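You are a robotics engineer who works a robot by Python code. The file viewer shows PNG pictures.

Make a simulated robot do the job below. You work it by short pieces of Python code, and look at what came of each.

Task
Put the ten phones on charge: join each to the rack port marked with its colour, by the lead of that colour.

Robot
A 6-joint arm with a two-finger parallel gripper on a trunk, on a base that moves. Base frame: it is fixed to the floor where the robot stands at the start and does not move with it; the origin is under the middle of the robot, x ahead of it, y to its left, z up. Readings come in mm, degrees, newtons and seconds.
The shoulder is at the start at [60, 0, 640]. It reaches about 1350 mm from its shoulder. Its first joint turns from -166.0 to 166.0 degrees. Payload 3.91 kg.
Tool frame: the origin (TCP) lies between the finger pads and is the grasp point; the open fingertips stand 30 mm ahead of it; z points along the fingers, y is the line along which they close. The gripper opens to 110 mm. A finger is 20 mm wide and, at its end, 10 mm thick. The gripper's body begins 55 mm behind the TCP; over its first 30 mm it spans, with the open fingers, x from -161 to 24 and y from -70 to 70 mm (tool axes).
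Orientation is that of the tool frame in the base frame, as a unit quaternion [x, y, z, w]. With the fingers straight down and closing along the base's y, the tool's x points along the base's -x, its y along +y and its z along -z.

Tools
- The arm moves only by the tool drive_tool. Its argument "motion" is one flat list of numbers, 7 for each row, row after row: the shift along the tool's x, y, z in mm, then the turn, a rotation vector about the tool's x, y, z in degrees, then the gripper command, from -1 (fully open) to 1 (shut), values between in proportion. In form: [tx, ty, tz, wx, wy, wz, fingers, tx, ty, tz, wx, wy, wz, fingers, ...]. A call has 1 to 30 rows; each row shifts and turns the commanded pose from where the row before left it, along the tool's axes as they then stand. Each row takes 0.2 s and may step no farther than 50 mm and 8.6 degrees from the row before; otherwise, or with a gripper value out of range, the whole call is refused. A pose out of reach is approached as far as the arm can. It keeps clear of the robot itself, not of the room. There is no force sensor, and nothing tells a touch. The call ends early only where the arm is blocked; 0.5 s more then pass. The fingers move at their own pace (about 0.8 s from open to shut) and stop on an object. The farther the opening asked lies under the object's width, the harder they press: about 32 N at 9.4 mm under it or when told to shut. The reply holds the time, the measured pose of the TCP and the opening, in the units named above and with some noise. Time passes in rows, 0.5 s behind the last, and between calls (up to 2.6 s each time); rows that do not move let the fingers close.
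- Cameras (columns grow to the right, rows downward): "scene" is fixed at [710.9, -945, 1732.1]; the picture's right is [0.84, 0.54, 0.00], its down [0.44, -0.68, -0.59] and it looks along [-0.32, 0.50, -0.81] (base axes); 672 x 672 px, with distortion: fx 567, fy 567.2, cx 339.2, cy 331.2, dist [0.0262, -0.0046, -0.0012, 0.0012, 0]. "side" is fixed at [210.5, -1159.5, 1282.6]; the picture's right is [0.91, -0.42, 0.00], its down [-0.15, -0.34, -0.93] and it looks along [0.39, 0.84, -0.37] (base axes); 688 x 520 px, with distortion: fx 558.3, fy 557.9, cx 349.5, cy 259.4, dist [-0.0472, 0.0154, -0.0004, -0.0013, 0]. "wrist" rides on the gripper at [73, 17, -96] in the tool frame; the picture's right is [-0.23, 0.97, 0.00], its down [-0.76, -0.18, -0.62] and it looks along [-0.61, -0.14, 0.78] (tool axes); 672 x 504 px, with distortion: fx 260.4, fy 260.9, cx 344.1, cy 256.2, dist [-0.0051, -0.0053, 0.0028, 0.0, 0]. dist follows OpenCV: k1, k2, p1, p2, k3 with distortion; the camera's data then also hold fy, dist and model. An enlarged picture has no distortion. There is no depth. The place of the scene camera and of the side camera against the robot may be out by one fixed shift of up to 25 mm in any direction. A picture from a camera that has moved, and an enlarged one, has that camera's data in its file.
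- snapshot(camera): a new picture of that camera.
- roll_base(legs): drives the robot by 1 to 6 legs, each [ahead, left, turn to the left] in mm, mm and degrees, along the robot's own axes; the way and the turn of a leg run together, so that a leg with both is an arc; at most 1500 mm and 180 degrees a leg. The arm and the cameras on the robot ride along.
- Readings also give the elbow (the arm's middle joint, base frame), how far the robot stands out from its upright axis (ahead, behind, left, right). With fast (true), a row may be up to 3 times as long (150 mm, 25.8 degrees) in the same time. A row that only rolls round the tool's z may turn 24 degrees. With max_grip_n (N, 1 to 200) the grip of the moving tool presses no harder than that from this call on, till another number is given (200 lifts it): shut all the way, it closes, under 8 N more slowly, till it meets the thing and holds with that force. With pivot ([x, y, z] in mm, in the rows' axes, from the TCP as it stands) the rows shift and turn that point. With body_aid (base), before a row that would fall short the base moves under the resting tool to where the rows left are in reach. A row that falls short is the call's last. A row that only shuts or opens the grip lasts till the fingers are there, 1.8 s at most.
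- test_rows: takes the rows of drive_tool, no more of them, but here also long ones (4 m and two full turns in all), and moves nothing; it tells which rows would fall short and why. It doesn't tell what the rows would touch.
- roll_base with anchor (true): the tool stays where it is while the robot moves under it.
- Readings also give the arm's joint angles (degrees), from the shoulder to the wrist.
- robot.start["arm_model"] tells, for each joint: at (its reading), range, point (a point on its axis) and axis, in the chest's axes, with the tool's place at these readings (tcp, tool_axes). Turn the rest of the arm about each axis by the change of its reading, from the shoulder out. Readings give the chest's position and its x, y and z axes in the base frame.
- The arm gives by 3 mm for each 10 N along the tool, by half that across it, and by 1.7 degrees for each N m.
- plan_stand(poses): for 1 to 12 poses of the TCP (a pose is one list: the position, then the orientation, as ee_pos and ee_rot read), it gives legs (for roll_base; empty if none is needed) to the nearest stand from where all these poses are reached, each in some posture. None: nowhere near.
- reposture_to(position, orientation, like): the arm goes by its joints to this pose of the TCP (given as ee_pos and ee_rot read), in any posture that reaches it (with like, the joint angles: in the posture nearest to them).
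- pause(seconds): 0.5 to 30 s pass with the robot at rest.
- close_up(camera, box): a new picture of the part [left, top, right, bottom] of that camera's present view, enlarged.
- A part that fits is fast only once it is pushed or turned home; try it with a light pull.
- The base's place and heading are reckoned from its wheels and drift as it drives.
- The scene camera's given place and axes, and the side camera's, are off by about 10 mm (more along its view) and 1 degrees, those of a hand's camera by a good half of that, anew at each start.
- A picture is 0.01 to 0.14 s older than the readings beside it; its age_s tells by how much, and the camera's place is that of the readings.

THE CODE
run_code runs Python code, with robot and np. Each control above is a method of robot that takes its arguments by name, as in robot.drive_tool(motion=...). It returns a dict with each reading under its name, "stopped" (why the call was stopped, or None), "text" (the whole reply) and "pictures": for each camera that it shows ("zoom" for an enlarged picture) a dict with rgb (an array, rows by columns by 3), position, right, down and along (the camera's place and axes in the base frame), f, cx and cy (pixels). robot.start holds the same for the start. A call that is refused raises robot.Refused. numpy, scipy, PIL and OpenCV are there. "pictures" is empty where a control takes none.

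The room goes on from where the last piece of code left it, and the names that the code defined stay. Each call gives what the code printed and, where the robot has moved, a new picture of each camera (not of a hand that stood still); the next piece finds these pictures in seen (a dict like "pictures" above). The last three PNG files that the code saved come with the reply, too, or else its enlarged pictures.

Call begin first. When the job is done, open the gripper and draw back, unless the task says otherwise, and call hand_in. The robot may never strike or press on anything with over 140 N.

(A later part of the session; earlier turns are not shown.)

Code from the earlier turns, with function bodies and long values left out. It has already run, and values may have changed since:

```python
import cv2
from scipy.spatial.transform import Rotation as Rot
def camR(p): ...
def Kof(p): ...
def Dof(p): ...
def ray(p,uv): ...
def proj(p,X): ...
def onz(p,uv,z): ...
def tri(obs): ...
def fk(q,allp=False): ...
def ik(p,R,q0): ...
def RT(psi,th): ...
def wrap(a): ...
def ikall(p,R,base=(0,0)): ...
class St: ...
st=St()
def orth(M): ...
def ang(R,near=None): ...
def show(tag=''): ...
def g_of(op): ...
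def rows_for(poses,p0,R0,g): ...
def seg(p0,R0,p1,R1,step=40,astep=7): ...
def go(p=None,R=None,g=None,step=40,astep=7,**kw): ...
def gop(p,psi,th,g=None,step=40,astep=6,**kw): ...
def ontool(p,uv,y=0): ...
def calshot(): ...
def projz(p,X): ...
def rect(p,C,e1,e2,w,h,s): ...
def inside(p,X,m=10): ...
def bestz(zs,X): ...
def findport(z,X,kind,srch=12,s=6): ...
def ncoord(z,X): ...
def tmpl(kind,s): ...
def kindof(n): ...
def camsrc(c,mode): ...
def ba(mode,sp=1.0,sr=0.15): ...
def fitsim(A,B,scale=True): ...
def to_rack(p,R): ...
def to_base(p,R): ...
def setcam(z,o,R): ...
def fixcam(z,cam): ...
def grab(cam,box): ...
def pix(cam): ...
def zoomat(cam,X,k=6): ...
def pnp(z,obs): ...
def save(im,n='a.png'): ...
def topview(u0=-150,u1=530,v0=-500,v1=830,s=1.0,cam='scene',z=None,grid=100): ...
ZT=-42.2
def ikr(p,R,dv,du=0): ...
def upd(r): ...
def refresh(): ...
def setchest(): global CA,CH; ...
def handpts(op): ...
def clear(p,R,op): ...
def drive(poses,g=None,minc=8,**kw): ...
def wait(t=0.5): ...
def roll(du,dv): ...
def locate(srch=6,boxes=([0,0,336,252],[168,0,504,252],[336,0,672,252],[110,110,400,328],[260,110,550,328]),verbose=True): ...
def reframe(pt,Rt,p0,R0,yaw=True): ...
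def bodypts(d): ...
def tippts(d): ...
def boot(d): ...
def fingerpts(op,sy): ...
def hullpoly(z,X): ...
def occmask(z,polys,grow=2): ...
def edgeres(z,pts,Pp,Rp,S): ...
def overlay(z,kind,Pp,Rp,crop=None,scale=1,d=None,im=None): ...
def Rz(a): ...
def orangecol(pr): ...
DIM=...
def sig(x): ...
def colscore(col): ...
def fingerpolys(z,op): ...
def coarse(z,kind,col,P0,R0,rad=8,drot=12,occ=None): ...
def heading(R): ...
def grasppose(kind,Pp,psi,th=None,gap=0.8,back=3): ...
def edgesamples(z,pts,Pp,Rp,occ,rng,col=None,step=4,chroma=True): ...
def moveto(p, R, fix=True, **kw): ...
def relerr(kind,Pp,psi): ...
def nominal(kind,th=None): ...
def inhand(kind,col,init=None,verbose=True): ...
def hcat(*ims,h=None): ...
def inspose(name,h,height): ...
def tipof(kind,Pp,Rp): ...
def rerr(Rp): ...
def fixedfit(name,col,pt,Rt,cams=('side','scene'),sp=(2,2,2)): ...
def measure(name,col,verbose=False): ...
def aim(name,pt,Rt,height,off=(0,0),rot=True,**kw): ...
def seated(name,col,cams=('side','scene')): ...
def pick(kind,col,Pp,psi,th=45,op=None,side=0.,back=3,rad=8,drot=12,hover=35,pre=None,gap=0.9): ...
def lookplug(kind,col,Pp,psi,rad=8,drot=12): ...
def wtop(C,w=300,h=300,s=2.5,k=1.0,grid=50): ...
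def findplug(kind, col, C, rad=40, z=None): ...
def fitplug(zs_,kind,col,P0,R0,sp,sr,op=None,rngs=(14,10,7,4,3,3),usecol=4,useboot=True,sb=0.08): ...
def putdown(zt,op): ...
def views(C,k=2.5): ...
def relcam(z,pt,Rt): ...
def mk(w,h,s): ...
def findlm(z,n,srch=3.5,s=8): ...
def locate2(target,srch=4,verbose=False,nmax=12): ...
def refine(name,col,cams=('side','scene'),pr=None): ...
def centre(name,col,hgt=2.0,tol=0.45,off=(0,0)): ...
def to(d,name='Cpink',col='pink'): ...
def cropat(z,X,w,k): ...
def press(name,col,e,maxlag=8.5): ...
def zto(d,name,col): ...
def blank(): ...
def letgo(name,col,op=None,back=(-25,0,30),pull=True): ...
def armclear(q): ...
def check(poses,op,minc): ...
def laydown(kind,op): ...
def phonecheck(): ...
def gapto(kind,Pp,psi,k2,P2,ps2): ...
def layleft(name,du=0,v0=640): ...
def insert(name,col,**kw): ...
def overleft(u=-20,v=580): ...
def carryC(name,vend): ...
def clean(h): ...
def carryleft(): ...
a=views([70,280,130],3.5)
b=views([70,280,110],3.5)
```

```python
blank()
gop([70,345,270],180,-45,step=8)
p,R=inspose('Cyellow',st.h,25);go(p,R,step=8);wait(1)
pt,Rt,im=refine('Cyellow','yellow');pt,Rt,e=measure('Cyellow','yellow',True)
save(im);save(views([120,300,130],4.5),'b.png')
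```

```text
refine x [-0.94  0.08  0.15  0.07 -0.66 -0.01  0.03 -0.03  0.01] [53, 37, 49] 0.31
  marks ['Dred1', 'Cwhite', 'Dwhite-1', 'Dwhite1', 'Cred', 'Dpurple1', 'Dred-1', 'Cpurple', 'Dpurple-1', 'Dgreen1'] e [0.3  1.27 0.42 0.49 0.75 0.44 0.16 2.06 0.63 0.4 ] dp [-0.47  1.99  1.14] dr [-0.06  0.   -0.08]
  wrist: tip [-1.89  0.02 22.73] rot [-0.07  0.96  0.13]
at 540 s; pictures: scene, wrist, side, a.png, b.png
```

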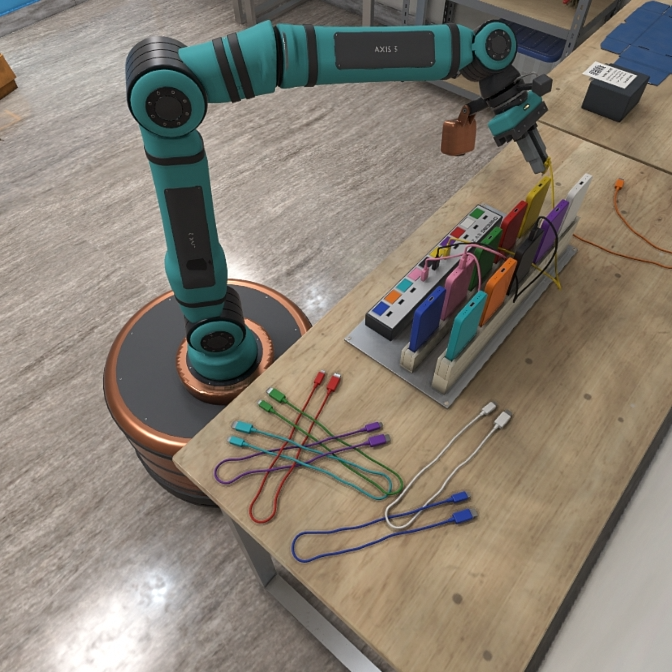

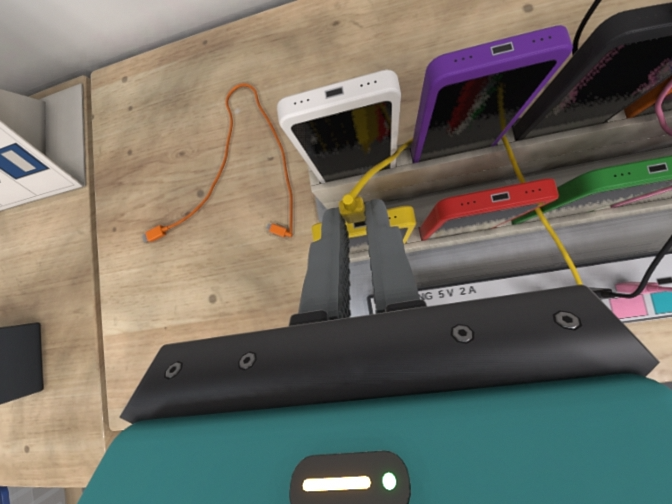

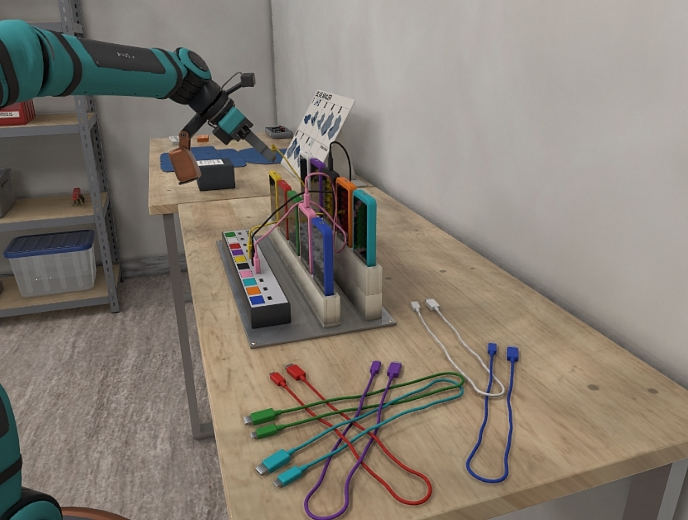

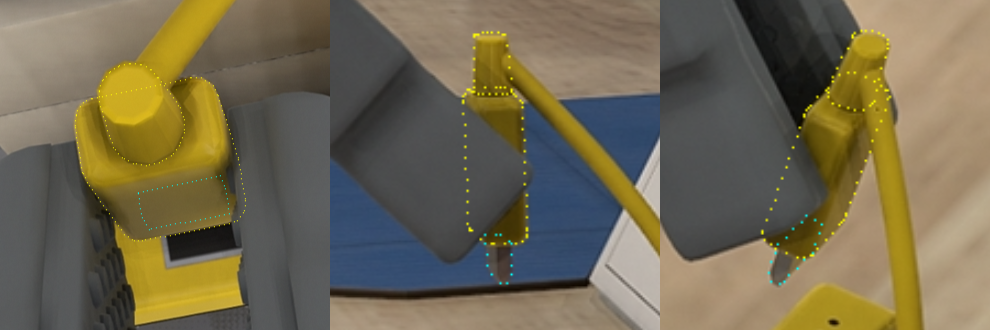

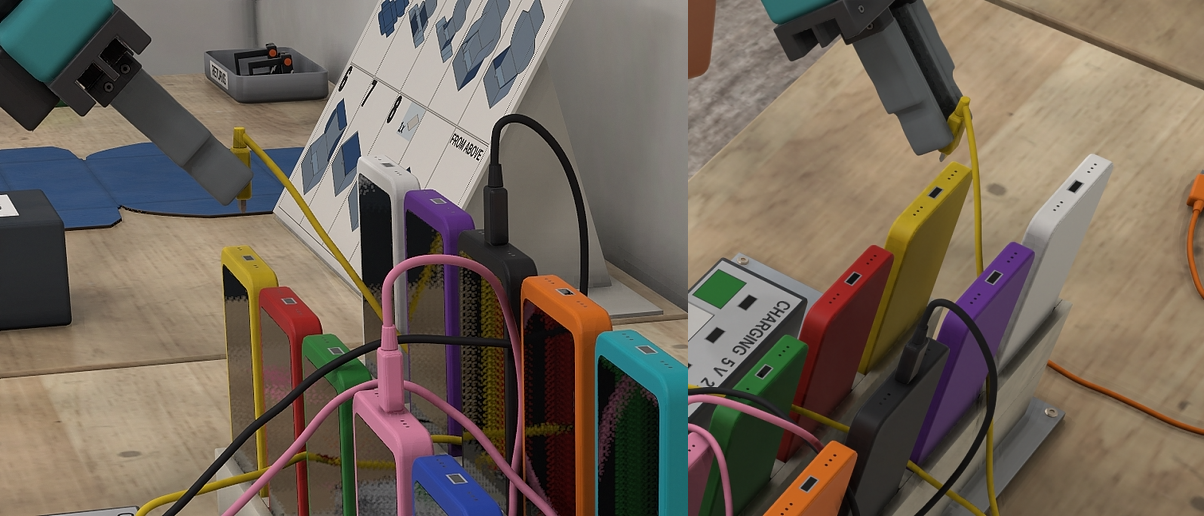

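```python
blank()
im=insert('Cyellow','yellow');save(im)
gop([0,330,320],170,-25);gop([0,0,330],60,0);gop([0,-250,250],-60,0);gop([-30,-270,120],-170,0);wait();show()
Pp,psi=findplug('A','green',[-59,-250],10);Pc,psc=findplug('C','green',[-60,-279],6)
Pp,psi,a=lookplug('A','green',Pp,psi);Pc,psc,b=lookplug('C','green',Pc,psc);print(gapto('A',Pp,psi,'C',Pc,psc));save(np.hstack([a,b]),'b.png')
p,R=grasppose('A',Pp,psi);q,ok=ik(*to_base(p,R),st.q);print(clear(p,R,22),q,ok,armclear(q))
```

```text
wrist: tip [-1.89  0.02 22.73] rot [-0.07  0.97  0.13]
  wrist: tip [-0.44  0.81  7.97] rot [ 0.15 -0.12  0.07]
  wrist: tip [ 0.33 -0.45  3.43] rot [ 0.15 -0.08  0.07]
  wrist: tip [0.49 0.05 1.76] rot [ 0.14 -0.23  0.08]
  wrist: tip [0.5  0.06 1.79] rot [ 0.14 -0.23  0.09]
  wrist: tip [-0.15 -0.06  2.24] rot [ 0.15 -0.16  0.08]
cmd -5.0  wrist: tip [-1.08  0.01 -2.11] rot [ 0.27 -0.66  0.09]
cmd -9.5  wrist: tip [-0.92 -0.07 -5.94] rot [ 0.33 -0.72  0.13]
cmd -11.5  wrist: tip [-0.4  -0.12 -6.63] rot [ 0.27 -0.94  0.11]
cmd -13.5  wrist: tip [-0.64 -0.23 -6.66] rot [ 0.34 -1.1   0.16]
cmd -5.0  wrist: tip [-0.49 -0.2  -5.71] rot [0.16 0.01 0.09]
   plug rose 0.9, phone about 0.7
seated? Cyellow tip [-0.18  0.29 -6.62] rot [-0.53 -0.12  0.28] 140 0.4
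 p [ -28.07 -272.52  115.72] ang [-169.89    0.27   -0.15] op 19.2 q [ 27.3 -16.1   0.  111.8   0.2  84.6 148.7] err [ 1.93 -2.52 -4.28] stopped None
find A green [ -57.5 -252.5  -37.7] 184 0.60
find C green [ -58.  -281.   -38.2] 184 0.59
look A green [ -59.25 -252.57  -40.71] psi -176.9 score 0.56 160 0.22
look C green [ -59.91 -281.09  -40.96] psi -177.0 score 0.55 133 0.21
22.25345207128712
(np.float64(-2.425665864178825), 'table', array([ 10., -11.,  30.])) [ 19.76  -0.58   0.   118.22 -12.07 105.76 164.66] True (np.float64(110.49752599453592), 'front')
at 573 s; pictures: scene, wrist, side, a.png, b.png
```

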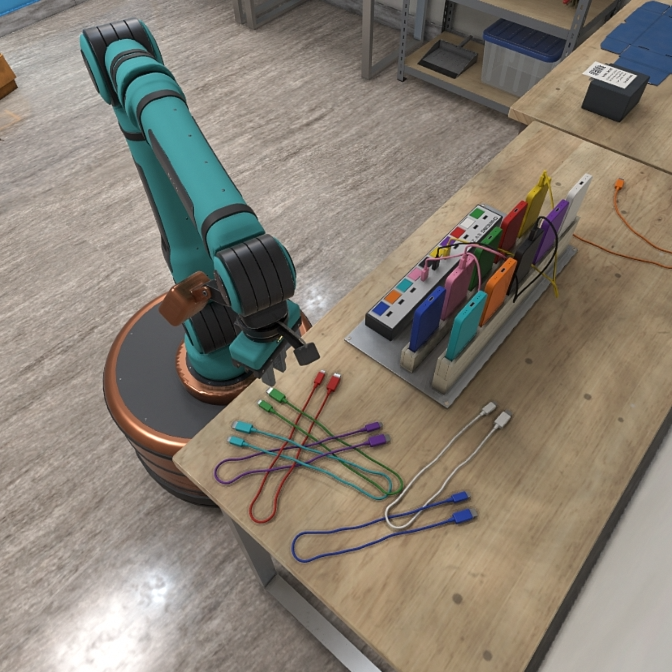

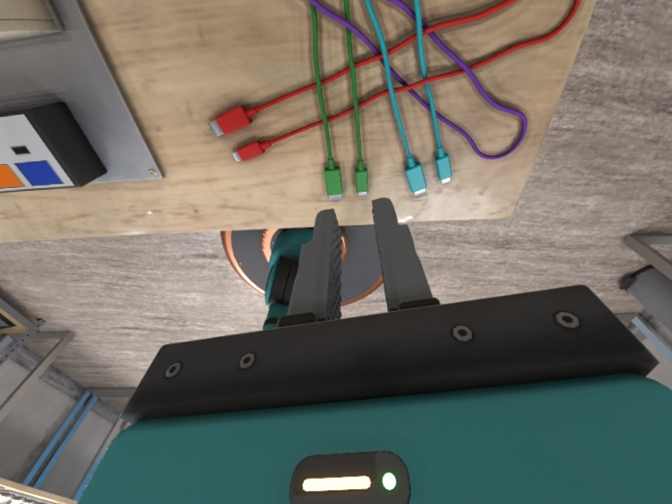

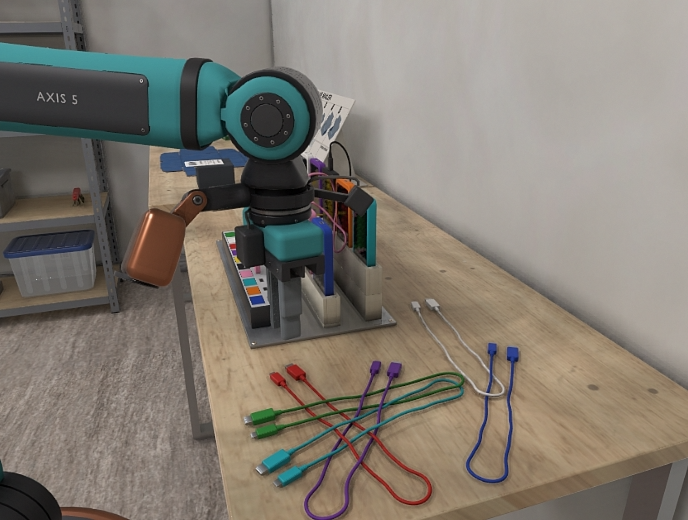

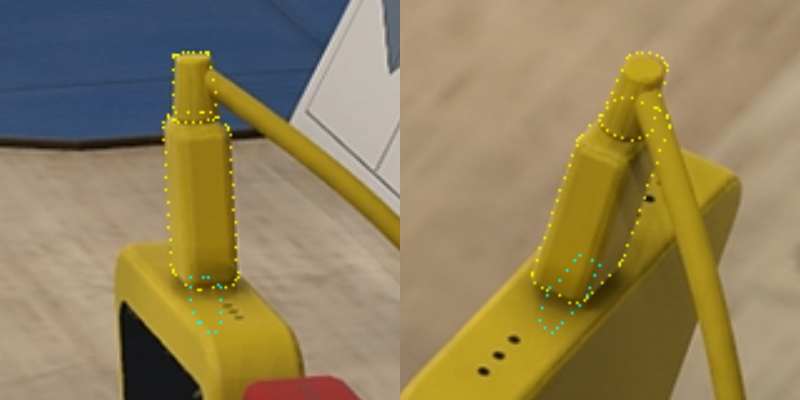

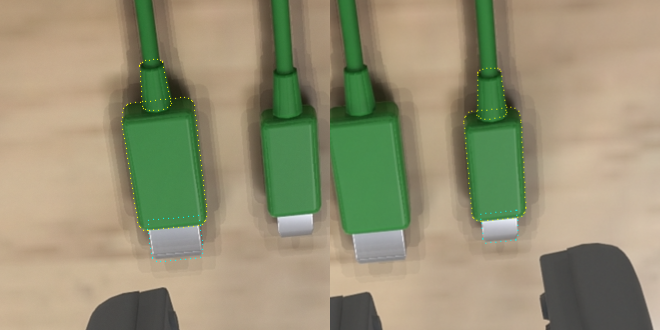

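```python
blank()
p,R=grasppose('A',Pp,psi,40)
rows=rows_for(seg(st.cp,st.cR,p+[0,0,35],R),st.cp,st.cR,st.g);t=robot.test_rows(motion=[float(x) for x in np.concatenate(rows)]);print(t['text'])
im=pick('A','green',Pp,psi,th=40,op=22,side=-1.0,back=3.5);save(im);st.h=st.h0=clean(st.h)
gop(st.cp+[30,0,60],-170,30,step=15)
gop([60,-230,220],-130,15,step=15);wait();a=views([60,-270,20],2.5)
gop([110,-200,340],-70,20,step=15);wait();b=views([60,-270,20],2.5)
save(np.vstack([a,b]),'b.png')
```

```text
would fall short: row 6 (row 6: the arm would meet the robot's body; short by 15.0 mm and 6.0 degrees; no clear posture reaches the last pose from here; it does with the base 71.0 mm ahead and 71.0 to the left; it does with the tool turned by [8.0, -11.0, -7.0] degrees about the base axes; with body_aid the robot looks for a place from which the rows are in reach)
look A green [ -63.38 -252.51  -40.95] psi -177.1 score 0.55 132 0.43
look A green [ -66.4  -251.53  -41.2 ] psi -177.0 score 0.57 128 0.36
Traceback (most recent call last):
  File "code23", line 53, in moveto
    if fix: go(p+(st.cp-st.p),R@st.R.T@st.cR,**kw)
            ~~^^^^^^^^^^^^^^^^^^^^^^^^^^^^^^^^^^^^
  File "code5", line 40, in go
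    return drive(seg(st.cp,st.cR,p,R,step,astep),g,**kw)
  File "code17", line 46, in drive
    check(poses,op,minc)
    ~~~~~^^^^^^^^^^^^^^^
  File "code51", line 14, in check
    if c[0]<minc: raise RuntimeError('clearance %s at row %d %s'%(c,k,p))
                  ^^^^^^^^^^^^^^^^^^^^^^^^^^^^^^^^^^^^^^^^^^^^^^^^^^^^^^^
RuntimeError: clearance (np.float64(-5.161923222686937), 'table', array([ 10. , -19.3,  30. ])) at row 0 [ -52.61 -244.84  -19.55]
at 577 s; pictures: scene, wrist, side, a.png
```

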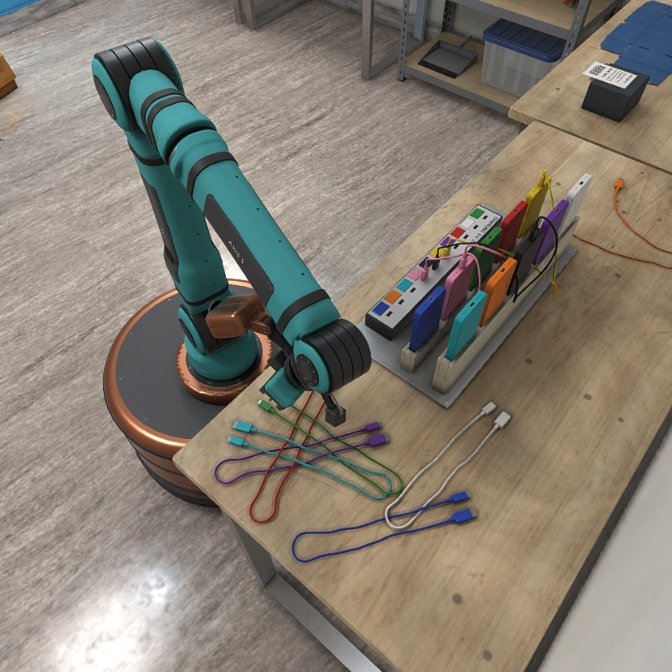

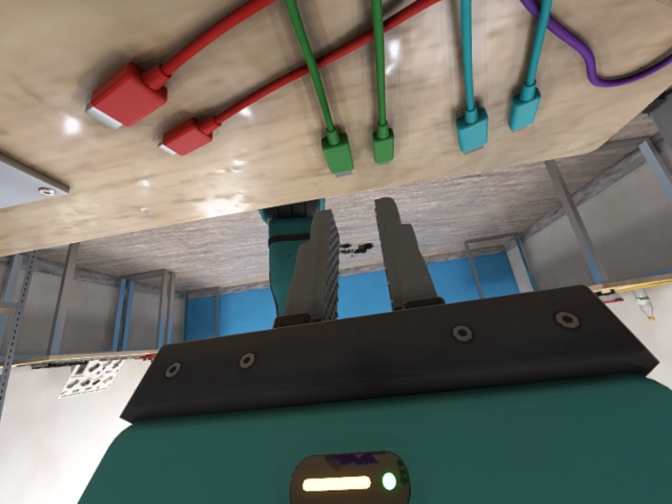

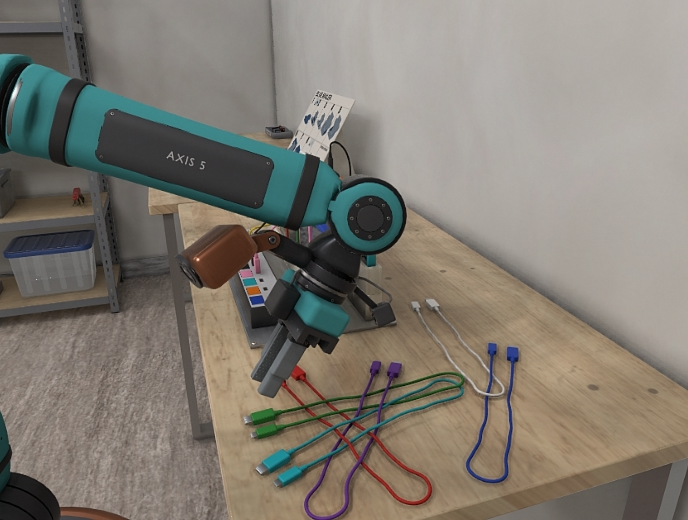

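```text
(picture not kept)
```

```python
blank();show();print(st.r['text'])
r=upd(robot.drive_tool(motion=[0,0,0,0,0,0,st.g]));print(r['text']);show()
```

```text
p [ -42.03 -254.98   35.26] ang [-175.4    33.66    0.15] op 22.6 q [ 20.5  -6.1   0.  115.3 -10.7 102.6 161.7] err [ 9.75 -9.66 50.18] stopped None
t: 576.6
ee_pos: [342.9, -615.8, 925.2]
ee_rot: [0.957, -0.013, -0.29, -0.004]
opening: 22.6
joint angles: [20.5, -6.1, 0.0, 115.3, -10.7, 102.6, 161.7]
elbow: [-44.3, -429.9, 1235.4]
robot x, y, heading: [-86.5, -436.1, 0.2]
stands out: [608.0, 305.0, 305.0, 305.0]
chest position: [-25.8, -438.1, 638.8]
chest axes: [[1.0, 0.0001, -0.0023], [-0.0001, 1.0, 0.0005], [0.0023, -0.0005, 1.0]]
t: 576.9
ee_pos: [342.9, -615.8, 925.2]
ee_rot: [0.957, -0.013, -0.29, -0.004]
opening: 22.6
joint angles: [20.5, -6.1, 0.0, 115.3, -10.7, 102.6, 161.7]
elbow: [-44.3, -429.9, 1235.4]
joints allow a turn about the tool's z of: [0.0, -320.0]
robot x, y, heading: [-86.5, -436.1, 0.2]
stands out: [608.0, 305.0, 305.0, 305.0]
chest position: [-25.8, -438.1, 638.8]
chest axes: [[1.0, 0.0001, -0.0023], [-0.0001, 1.0, 0.0005], [0.0023, -0.0005, 1.0]]
 p [ -41.91 -254.55   34.13] ang [-175.4    33.72   -0.01] op 22.6 q [ 20.5  -6.1   0.  115.3 -10.7 102.6 161.7] err [ 9.87 -9.24 49.06] stopped None
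at 577 s; pictures: scene, wrist, side, a.png
```

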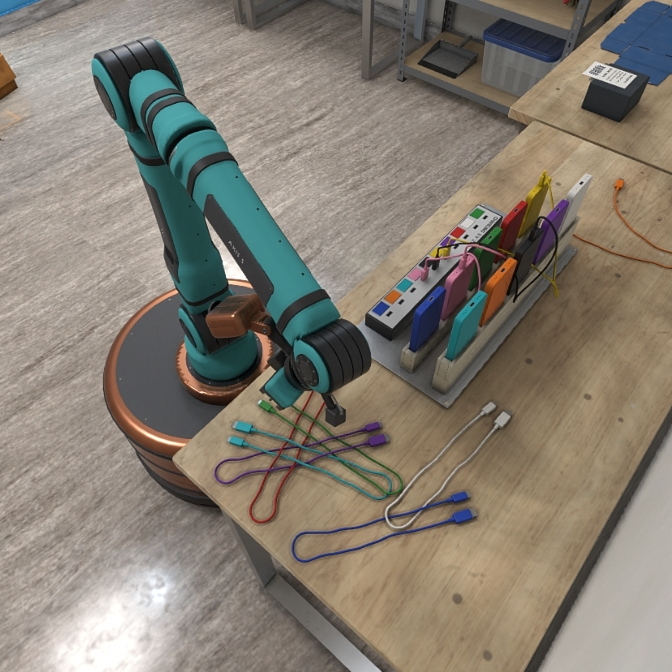

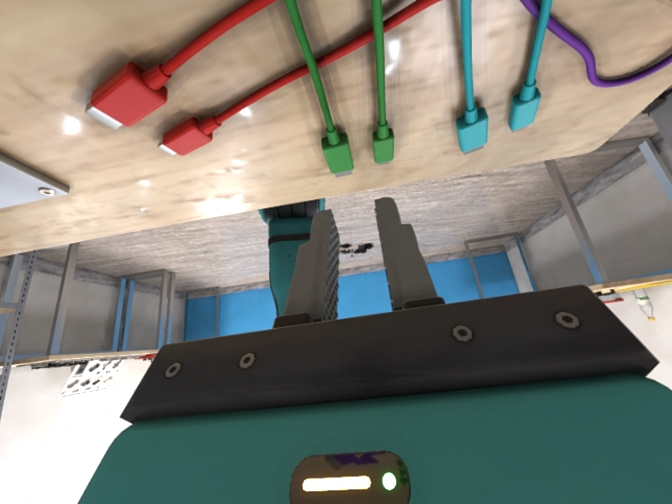

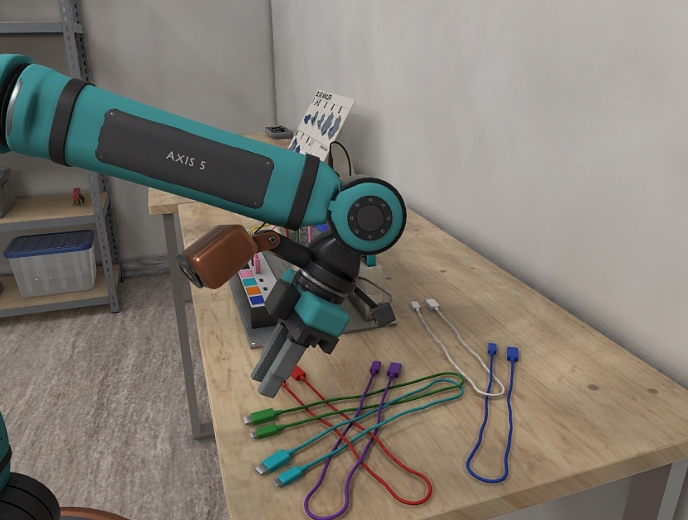

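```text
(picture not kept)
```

```python
blank()
st.cp,st.cR=st.p+[0,1,2.5],st.R.copy();st.psi=ang(st.R,-177)[0]
def drive(poses,g=None,minc=8,**kw):
    op=max(st.op,(1-(st.g if g is None else g))*55)
    check(poses,op,minc)
    if g is not None: st.g=g
    for i in range(0,len(poses),30):
        ch=poses[i:i+30];mo=[float(x) for x in np.concatenate(rows_for(ch,st.cp,st.cR,st.g))]
        t=robot.test_rows(motion=mo)['text']
        if 'would fall short' in t: raise RuntimeError('test: '+t)
        r=upd(robot.drive_tool(motion=mo,**kw))
        st.cp,st.cR=ch[-1][0].copy(),ch[-1][1].copy()
        if r['stopped'] or 'short' in r['text'] or np.linalg.norm(st.p-st.cp)>18:
            print('STOPPED',r['stopped'],r['text'],st.p-st.cp);st.cp,st.cR=st.p.copy(),st.R.copy();raise RuntimeError('stopped')
    return r
print(robot.test_rows(motion=[0,0,-5,0,0,0,st.g])['text'])
gop([-45,-254,60],-177,15);show()
im=pick('A','green',[-60,-252],-177,th=12,op=22,side=-1.0,back=8);save(im);st.h=clean(st.h)
gop(st.cp+[30,0,60],-170,12,step=15)
gop([60,-230,220],-130,10,step=15);wait();a=views([60,-270,20],2.5)
gop([110,-200,340],-70,15,step=15);wait();b=views([60,-270,20],2.5)
save(np.vstack([a,b]),'b.png')
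```

```text
would fall short: row 1 (row 1: the arm would meet the robot's body; short by 5.0 mm and 0.0 degrees; no clear posture reaches the last pose from here; it does with the base 100.0 mm ahead and 0.0 to the left; it does with the tool turned by [8.0, -11.0, -6.0] degrees about the base axes; with body_aid the robot looks for a place from which the rows are in reach)
 p [ -43.34 -253.4    56.23] ang [-177.44   15.18   -0.1 ] op 22.6 q [ 23.4 -12.7   0.  116.1  -5.   90.9 160.6] err [ 1.66  0.6  -3.77] stopped None
look A green [ -61.94 -251.61  -41.06] psi -177.1 score 0.56 149 0.25
look A green [ -63.27 -252.14  -41.62] psi -176.9 score 0.59 160 0.38
look A green [ -64.61 -251.35  -40.93] psi -176.9 score 0.00 160 0.28
  to go [ 0.69 -0.04 -4.74]
Traceback (most recent call last):
  File "code81", line 18, in <module>
    im=pick('A','green',[-60,-252],-177,th=12,op=22,side=-1.0,back=8);save(im);st.h=clean(st.h)
  File "code35", line 13, in pick
    if e[2]<-2.0 or e[2]>2.5 or abs(e[0])>4: save(np.hstack(ims));raise RuntimeError('not down')
                                                                  ^^^^^^^^^^^^^^^^^^^^^^^^^^^^^^
RuntimeError: not down
at 583 s; pictures: scene, wrist, side, a.png
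```

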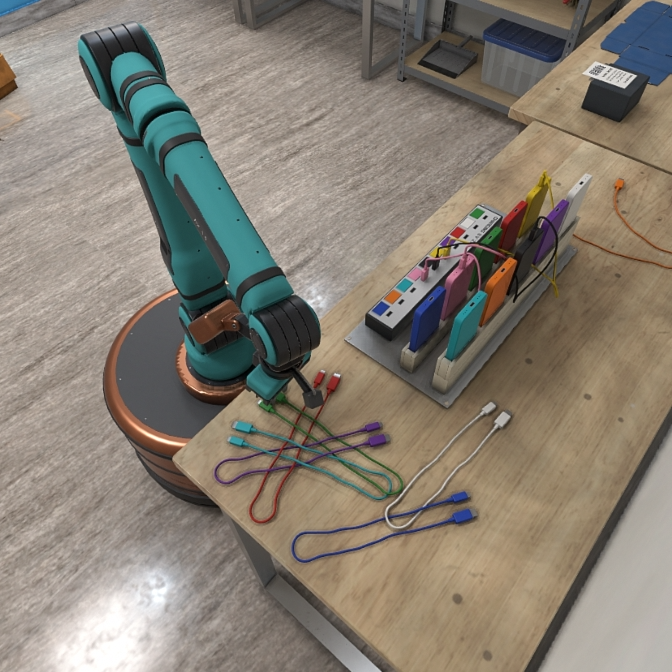

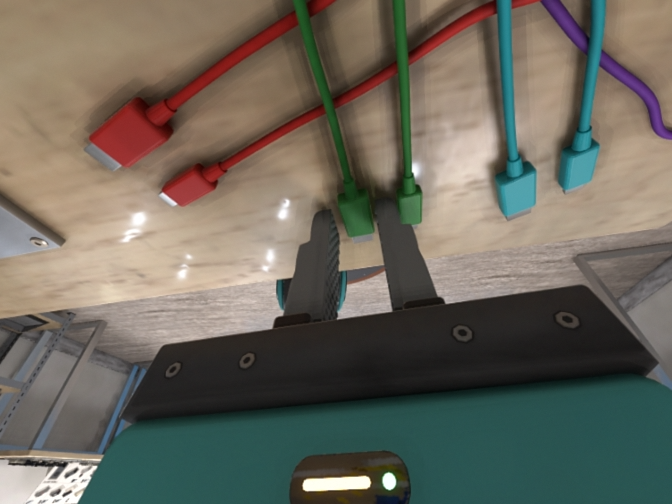

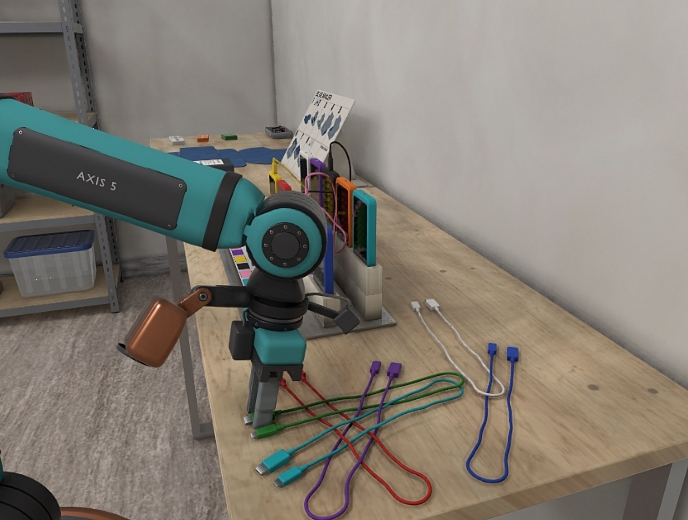

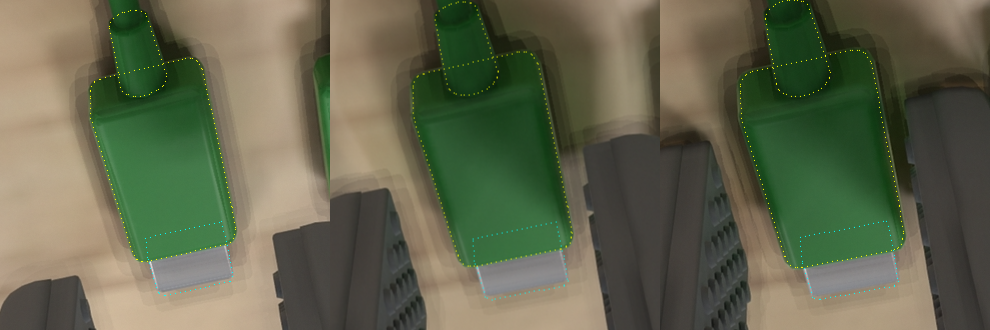

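```python
blank();show()
c=st.p+st.R@np.array([9.7,st.op/2+5,30]);print('corner above table',c[2]-ZT,st.info['x'])
z=zoomat('side',c,6);im=cropat(z,c,200,3);save(im)
```

```text
p [ -59.23 -250.1    -8.43] ang [-176.74   11.9    -0.07] op 22.6 q [ 23.7 -13.9   0.  123.9  -4.2  81.2 160.3] err [ 0.08 -1.74  3.94] stopped None
corner above table 2.3920533418704224 [ 1.3  -0.85  0.69  0.03  0.28 -0.03  0.14]
at 583 s; pictures: a.png
```

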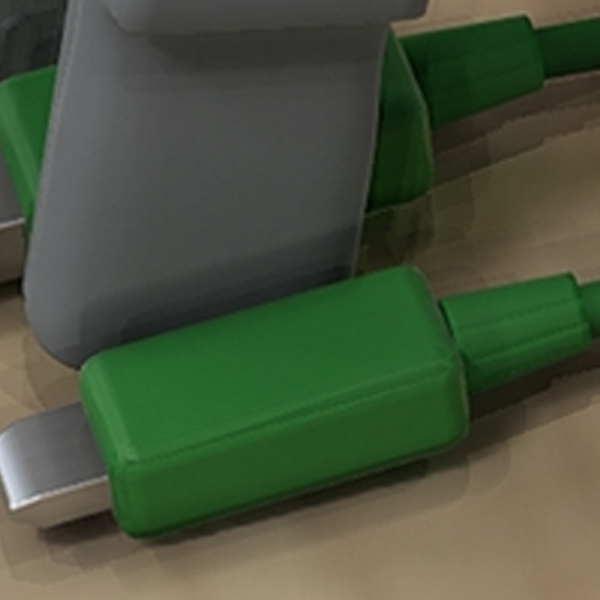

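```python
blank();go(st.cp+[0,0,6],step=3,minc=-10);wait();show()
z=zoomat('side',c,6)
def drawpoly(im,z,X,col,C,k,w):
    c0=projz(z,C);uv=(projz(z,X)-c0)*k+w*k/2;cv2.polylines(im,[np.round(uv).astype(np.int32)],True,col,1)
im=cropat(z,c,200,3)
drawpoly(im,z,np.array([[x,st.op/2+t,zz] for x,zz,t in((-10,15,10),(-10,30,10),(10,30,10),(10,15,10))])@st.R.T+st.p,(255,0,0),c,3,200)
P2,R2,info=fitplug([z],'C','green',np.array([-59.9,-280,ZT+4]),Rz(183),np.array([3,3,.01]),np.array([.1,.1,3]),None);print('C by side',P2,heading(R2),info['x'],info['med'])
Pc,psc,b=lookplug('C','green',P2,183,4);print(st.info['x'])
Pp,psi,a=lookplug('A','green',np.array([-61,-251,ZT+4.5]),183,4);print(st.info['x'])
save(hcat(im,a,b,h=500))
```

```text
p [ -57.21 -248.41   -9.39] ang [-176.86   12.09   -0.19] op 22.3 q [ 23.6 -13.9   0.  123.9  -4.2  81.3 160.4] err [ 2.1  -0.04 -3.01] stopped None
C by side [ -58.71 -277.75  -38.2 ] -173.2431667849334 [-1.3  -2.19 -0.    0.01  0.02  3.76 -0.04] 0.3
look C green [ -62.64 -279.57  -41.29] psi -177.4 score 0.41 111 0.59
[ 3.3   0.66 -3.09  0.13 -0.01 -0.4  -0.06]
look A green [ -62.2  -250.18  -41.13] psi -177.1 score 0.57 163 0.37
[ 3.39 -0.24 -3.43 -0.05  0.45 -0.13  0.08]
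at 584 s; pictures: scene, wrist, side, a.png
```

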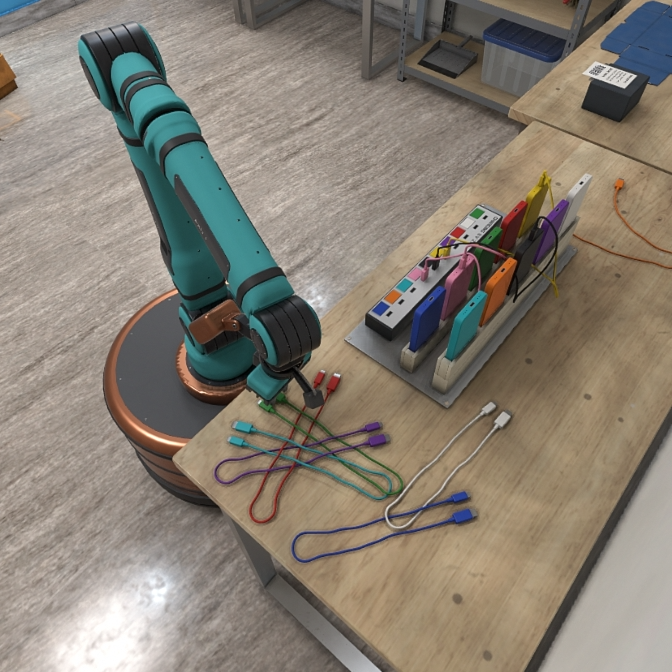

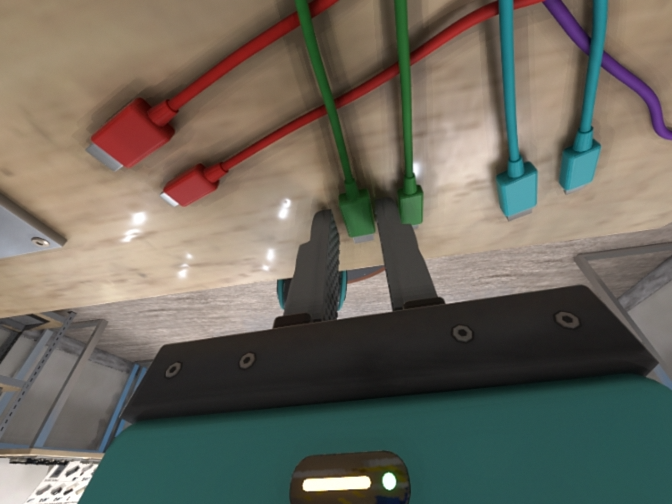

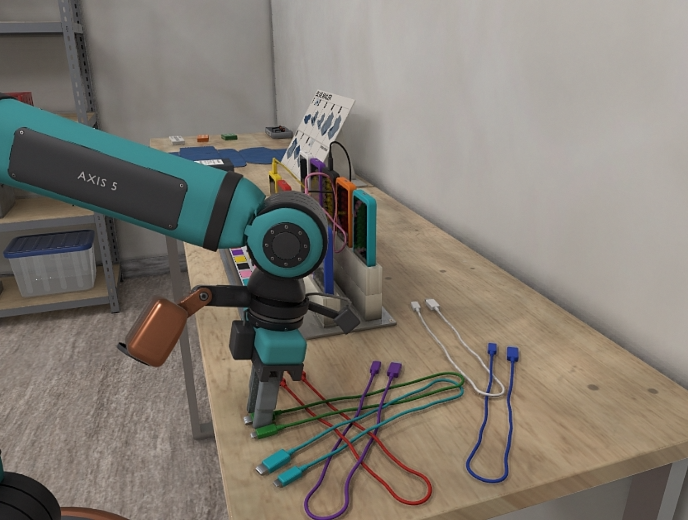

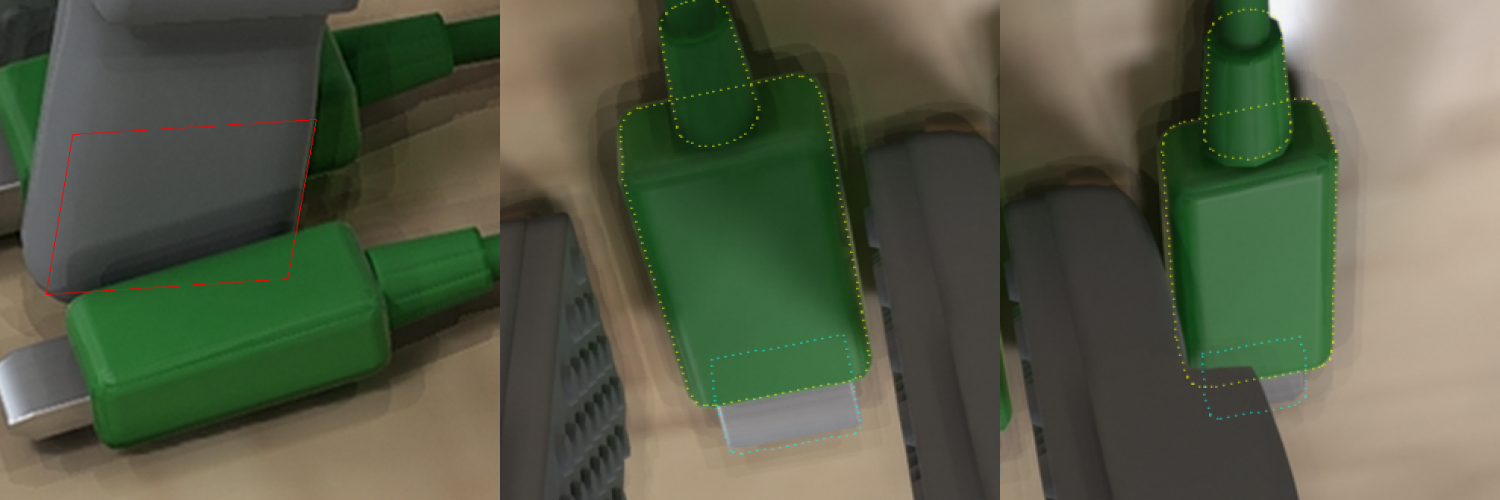

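```python
blank()
def lookplug(kind,col,Pp,psi,rad=8,drot=12):
    Pp=np.array([Pp[0],Pp[1],ZT+DIM[kind]['H']/2]);z=zoomat('wrist',Pp,4.5)
    if rad:
        Pp,Rp,sc=coarse(z,kind,col,Pp,Rz(psi),rad,drot,occmask(z,fingerpolys(z,st.op)))
    else: Rp,sc=Rz(psi),0
    Pp,Rp,info=fitplug([z],kind,col,Pp,Rp,np.array([5,5,0.35]),np.array([.3,.3,8]),st.op,sb=0.25);st.info=info
    print('look',kind,col,Pp,'psi %.1f'%heading(Rp),'score %.2f'%sc,info['n'],info['med'],'bias %.2f'%info['x'][6])
    return Pp,heading(Rp),overlay(z,kind,Pp,Rp,crop=330)
go(st.cp+[0,0,1.2],minc=-10);go(g=1.0,minc=-10);wait();print(st.op)
go(st.cp+[0,0,12],step=4,minc=-10)
p0,R0=grasppose('A',np.zeros(3),0,12,0.3,11);st.h,im=inhand('A','green',(-R0.T@p0,R0.T));st.h=clean(st.h);save(im)
gop(st.cp+[30,0,60],-170,12,step=15)
gop([60,-230,220],-130,10,step=15);wait();a=views([60,-270,20],2.5)
gop([110,-200,340],-70,15,step=15);wait();b=views([60,-270,20],2.5)
save(np.vstack([a,b]),'b.png')
```

```text
15.0
inhand dp [ 0.16 -0.2   5.9 ] dr [  0.14 -31.52  -0.33] 21 0.55 op 15.0
at 595 s; pictures: scene, wrist, side, a.png, b.png
```

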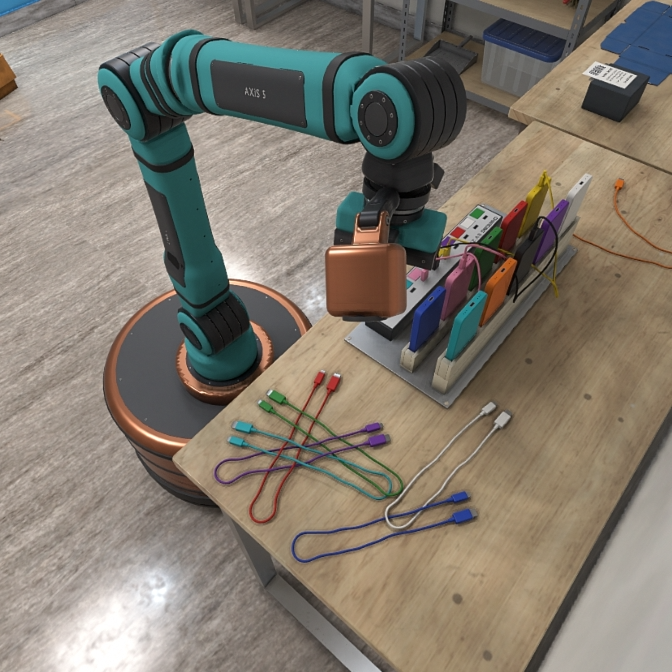

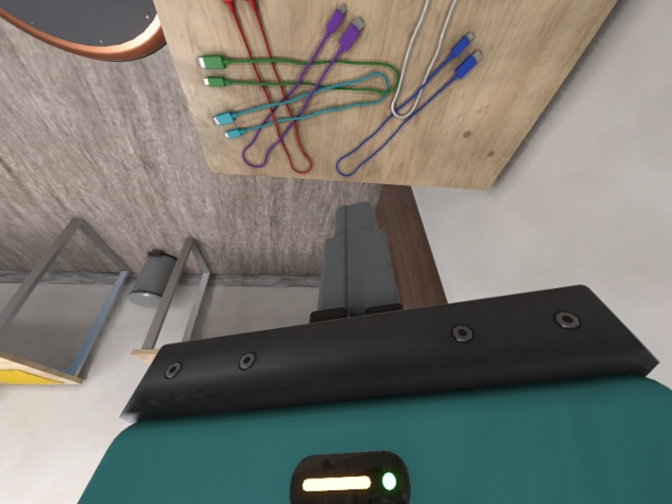

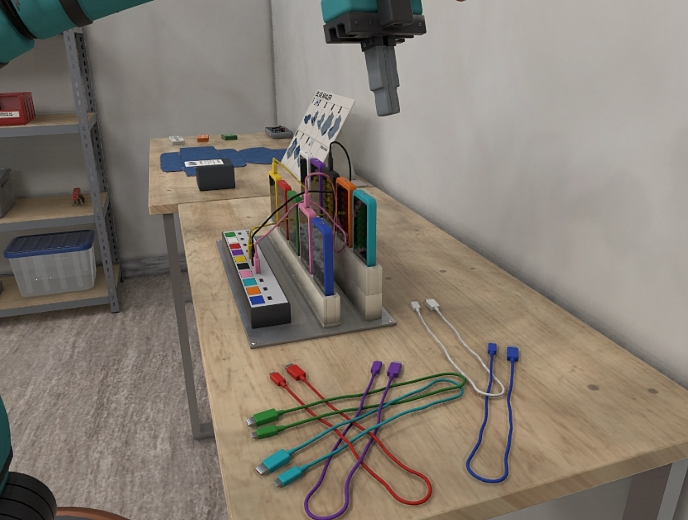

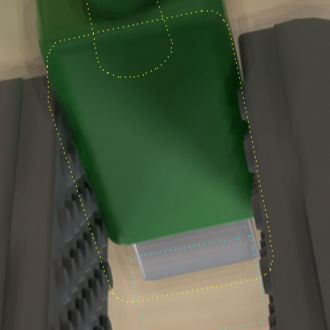

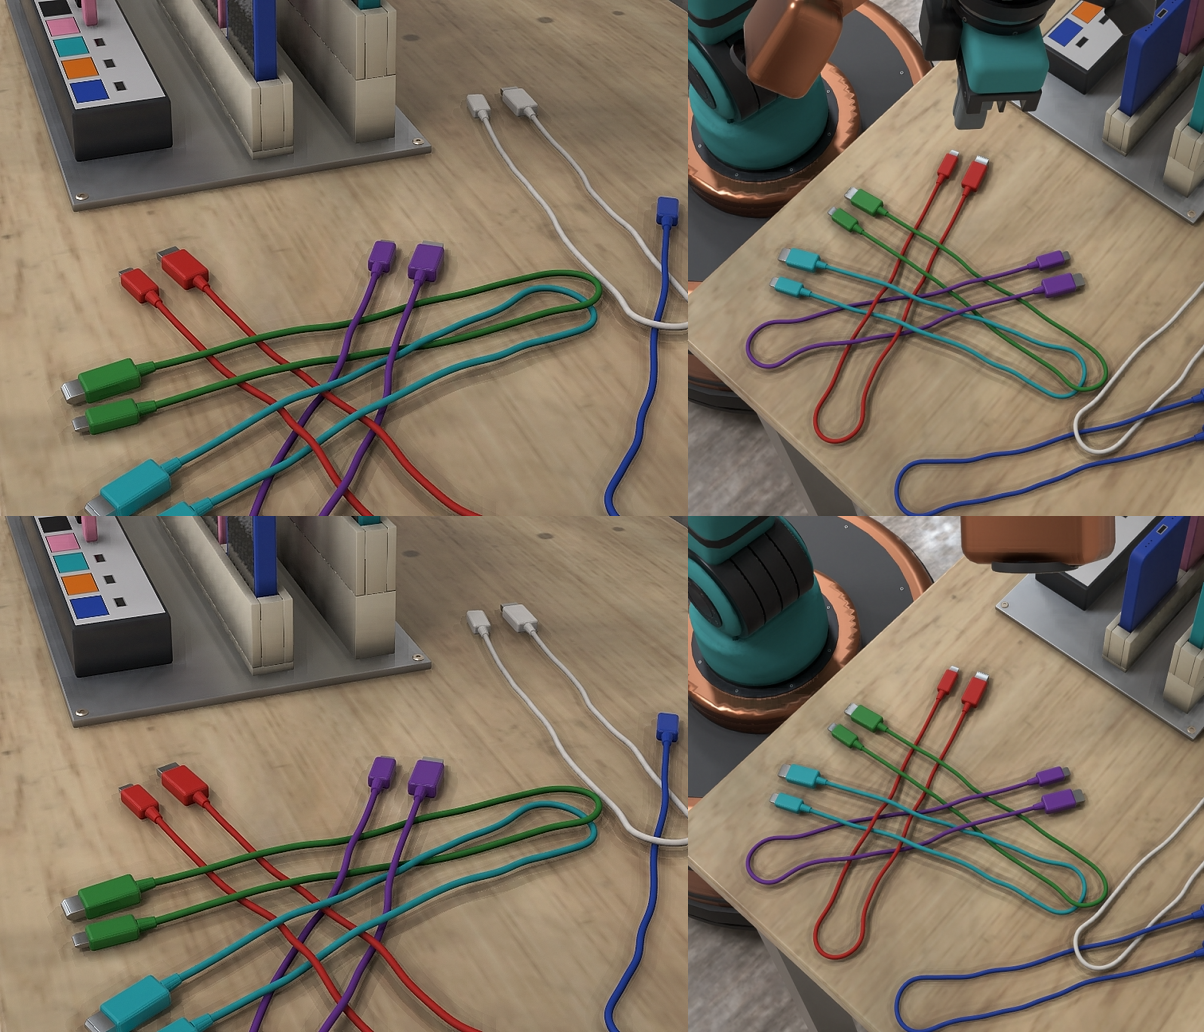

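```python
blank()
def pick(kind,col,Pp,psi,th=45,op=None,side=0.,back=3.5,rad=8,drot=12,hover=35,pre=None,gap=0.5):
    d=DIM[kind];op=op or d['W']+6;Pp=np.array([Pp[0],Pp[1],ZT+d['H']/2]);ims=[]
    def gp():
        p,R=grasppose(kind,Pp,psi,th,gap,back);return p+Rz(psi)@np.array([0,side,0]),R
    p,R=gp();psi=st.psi+wrap(psi-st.psi) if pre is None else pre+wrap(psi-pre)
    gop(p+[0,0,hover],psi,th,g=g_of(op),step=30);wait();errs=[]
    for k,hgt in enumerate((13,0.0)):
        Pp,ps,im=lookplug(kind,col,Pp,psi,rad if k==0 else 4,drot if k==0 else 3);psi=psi+wrap(ps-psi);ims.append(im);errs.append((st.p-st.cp)[2])
        if st.info['med']>0.8 or st.info['n']<40: save(np.hstack(ims));raise RuntimeError('poor fit')
        p,R=gp();moveto(p+[0,0,hgt],R,step=10 if k==0 else 5,minc=-4);wait()
    st.psi=psi
    Pp,ps,im=lookplug(kind,col,Pp,psi,0);ims.append(im);p,R=gp();e=Rz(psi).T@(p-st.p);give=(st.p-st.cp)[2]-np.mean(errs);print('  to go',e,'give %.1f'%give)
    if e[2]<-2.8 or e[2]>2.5 or abs(e[0])>5: save(np.hstack(ims));raise RuntimeError('not down')
    if e[2]<-0.4 and give<1.2: go(st.cp+[0,0,max(e[2],-1)],minc=-4)
    go(g=1.0,minc=-4);wait(0.5)
    go(st.cp+[0,0,12],step=4,minc=-4);wait()
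    p0,R0=grasppose(kind,np.zeros(3),0,th,gap+.4,back);print('  opening',st.op)
    if st.op<d['W']-3 or st.op>d['W']+0.5: save(np.hstack(ims));raise RuntimeError('bad grip')
    h,im=inhand(kind,col,(-R0.T@p0,R0.T),False);ims.append(im);st.th=th;st.h=st.h0=clean(h)
    print('  in hand',R0@(h[0]+R0.T@p0),np.degrees(Rot.from_matrix(R0@h[1]).as_rotvec()))
    return np.hstack(ims)
def held(kind):
    if abs(st.op-(DIM[kind]['W']-1.2))>1: raise RuntimeError('lost grip %.1f'%st.op)
gop([-30,-265,150],-170,5,g=g_of(22));gop([-35,-255,70],-177,15);wait()
Pp,psi=findplug('A','green',[-59,-252],10);Pc,psc=findplug('C','green',[-60,-279],6)
Pp,psi,a=lookplug('A','green',Pp,psi);Pc,psc,b=lookplug('C','green',Pc,psc);gp_=gapto('A',Pp,psi,'C',Pc,psc);print(gp_)
im=pick('A','green',Pp,psi,th=28,op=21,side=min(0,gp_-22.5),back=6,hover=28);save(im)
```

```text
find A green [ -56.5 -254.   -37.7] 188 0.59
find C green [ -59.5 -279.5  -38.2] 184 0.56
look A green [ -57.51 -253.86  -37.94] psi -173.1 score 0.54 201 0.36 bias -0.35
look C green [ -60.38 -279.68  -38.41] psi -176.6 score 0.53 166 0.16 bias -0.14
19.71824210692869
look A green [ -56.98 -254.17  -38.37] psi -173.2 score 0.53 139 0.44 bias -0.15
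look A green [ -56.95 -254.81  -38.32] psi -173.3 score 0.51 127 0.47 bias -0.19
look A green [ -57.76 -252.43  -38.03] psi -174.0 score 0.00 99 0.49 bias -0.27
  to go [ 0.47 -0.45 -0.52] give 1.0
  opening 15.0
  in hand [ 0.98 -0.07 -0.57] [-0.7   3.54 -0.64]
at 608 s; pictures: scene, wrist, side, a.png
```

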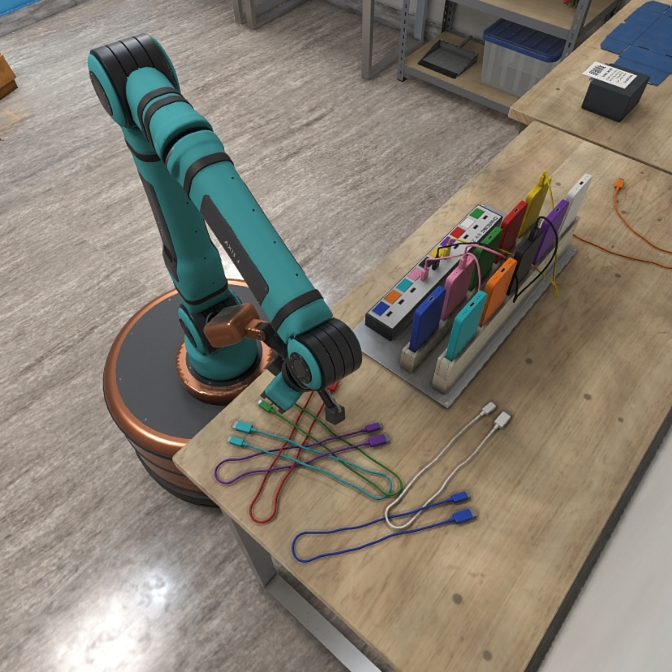

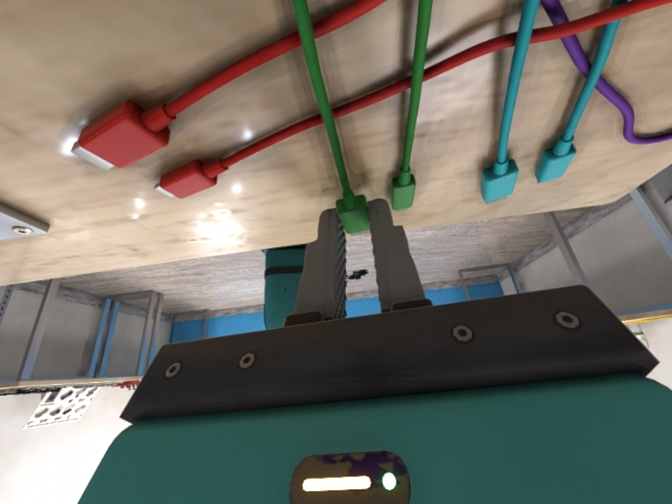

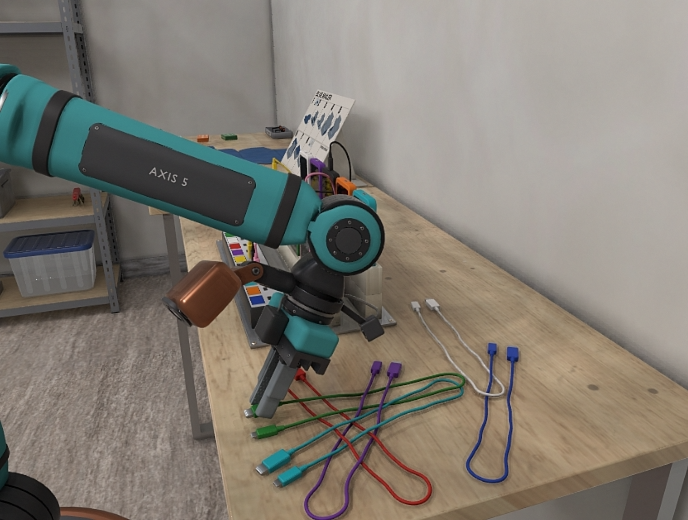

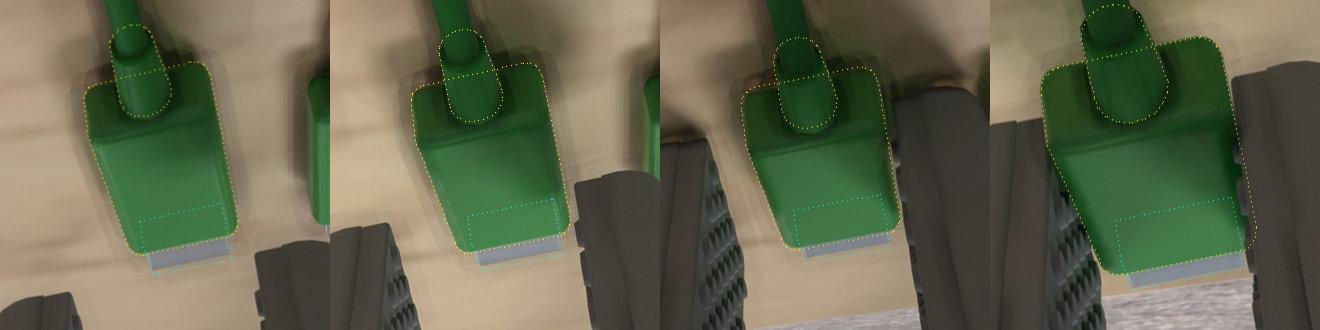

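```python
blank()
gop(st.cp+[15,0,30],-165,25,step=10);wait();held('A')
c=st.p+st.R@st.h[0];z=zoomat('side',c,6);zz=zoomat('scene',c,6)
h,im=inhand('A','green',st.h,False);print(st.h[0],h[0],np.degrees(Rot.from_matrix(st.h[1].T@h[1]).as_rotvec()))
save(hcat(cropat(z,c,260,2),cropat(zz,c,200,2.6),im,h=500))
```

```text
[ 2.12  0.04 30.6 ] [ 2.01 -0.08 30.79] [-0.62 -0.07 -0.56]
at 610 s; pictures: scene, wrist, side, a.png
```

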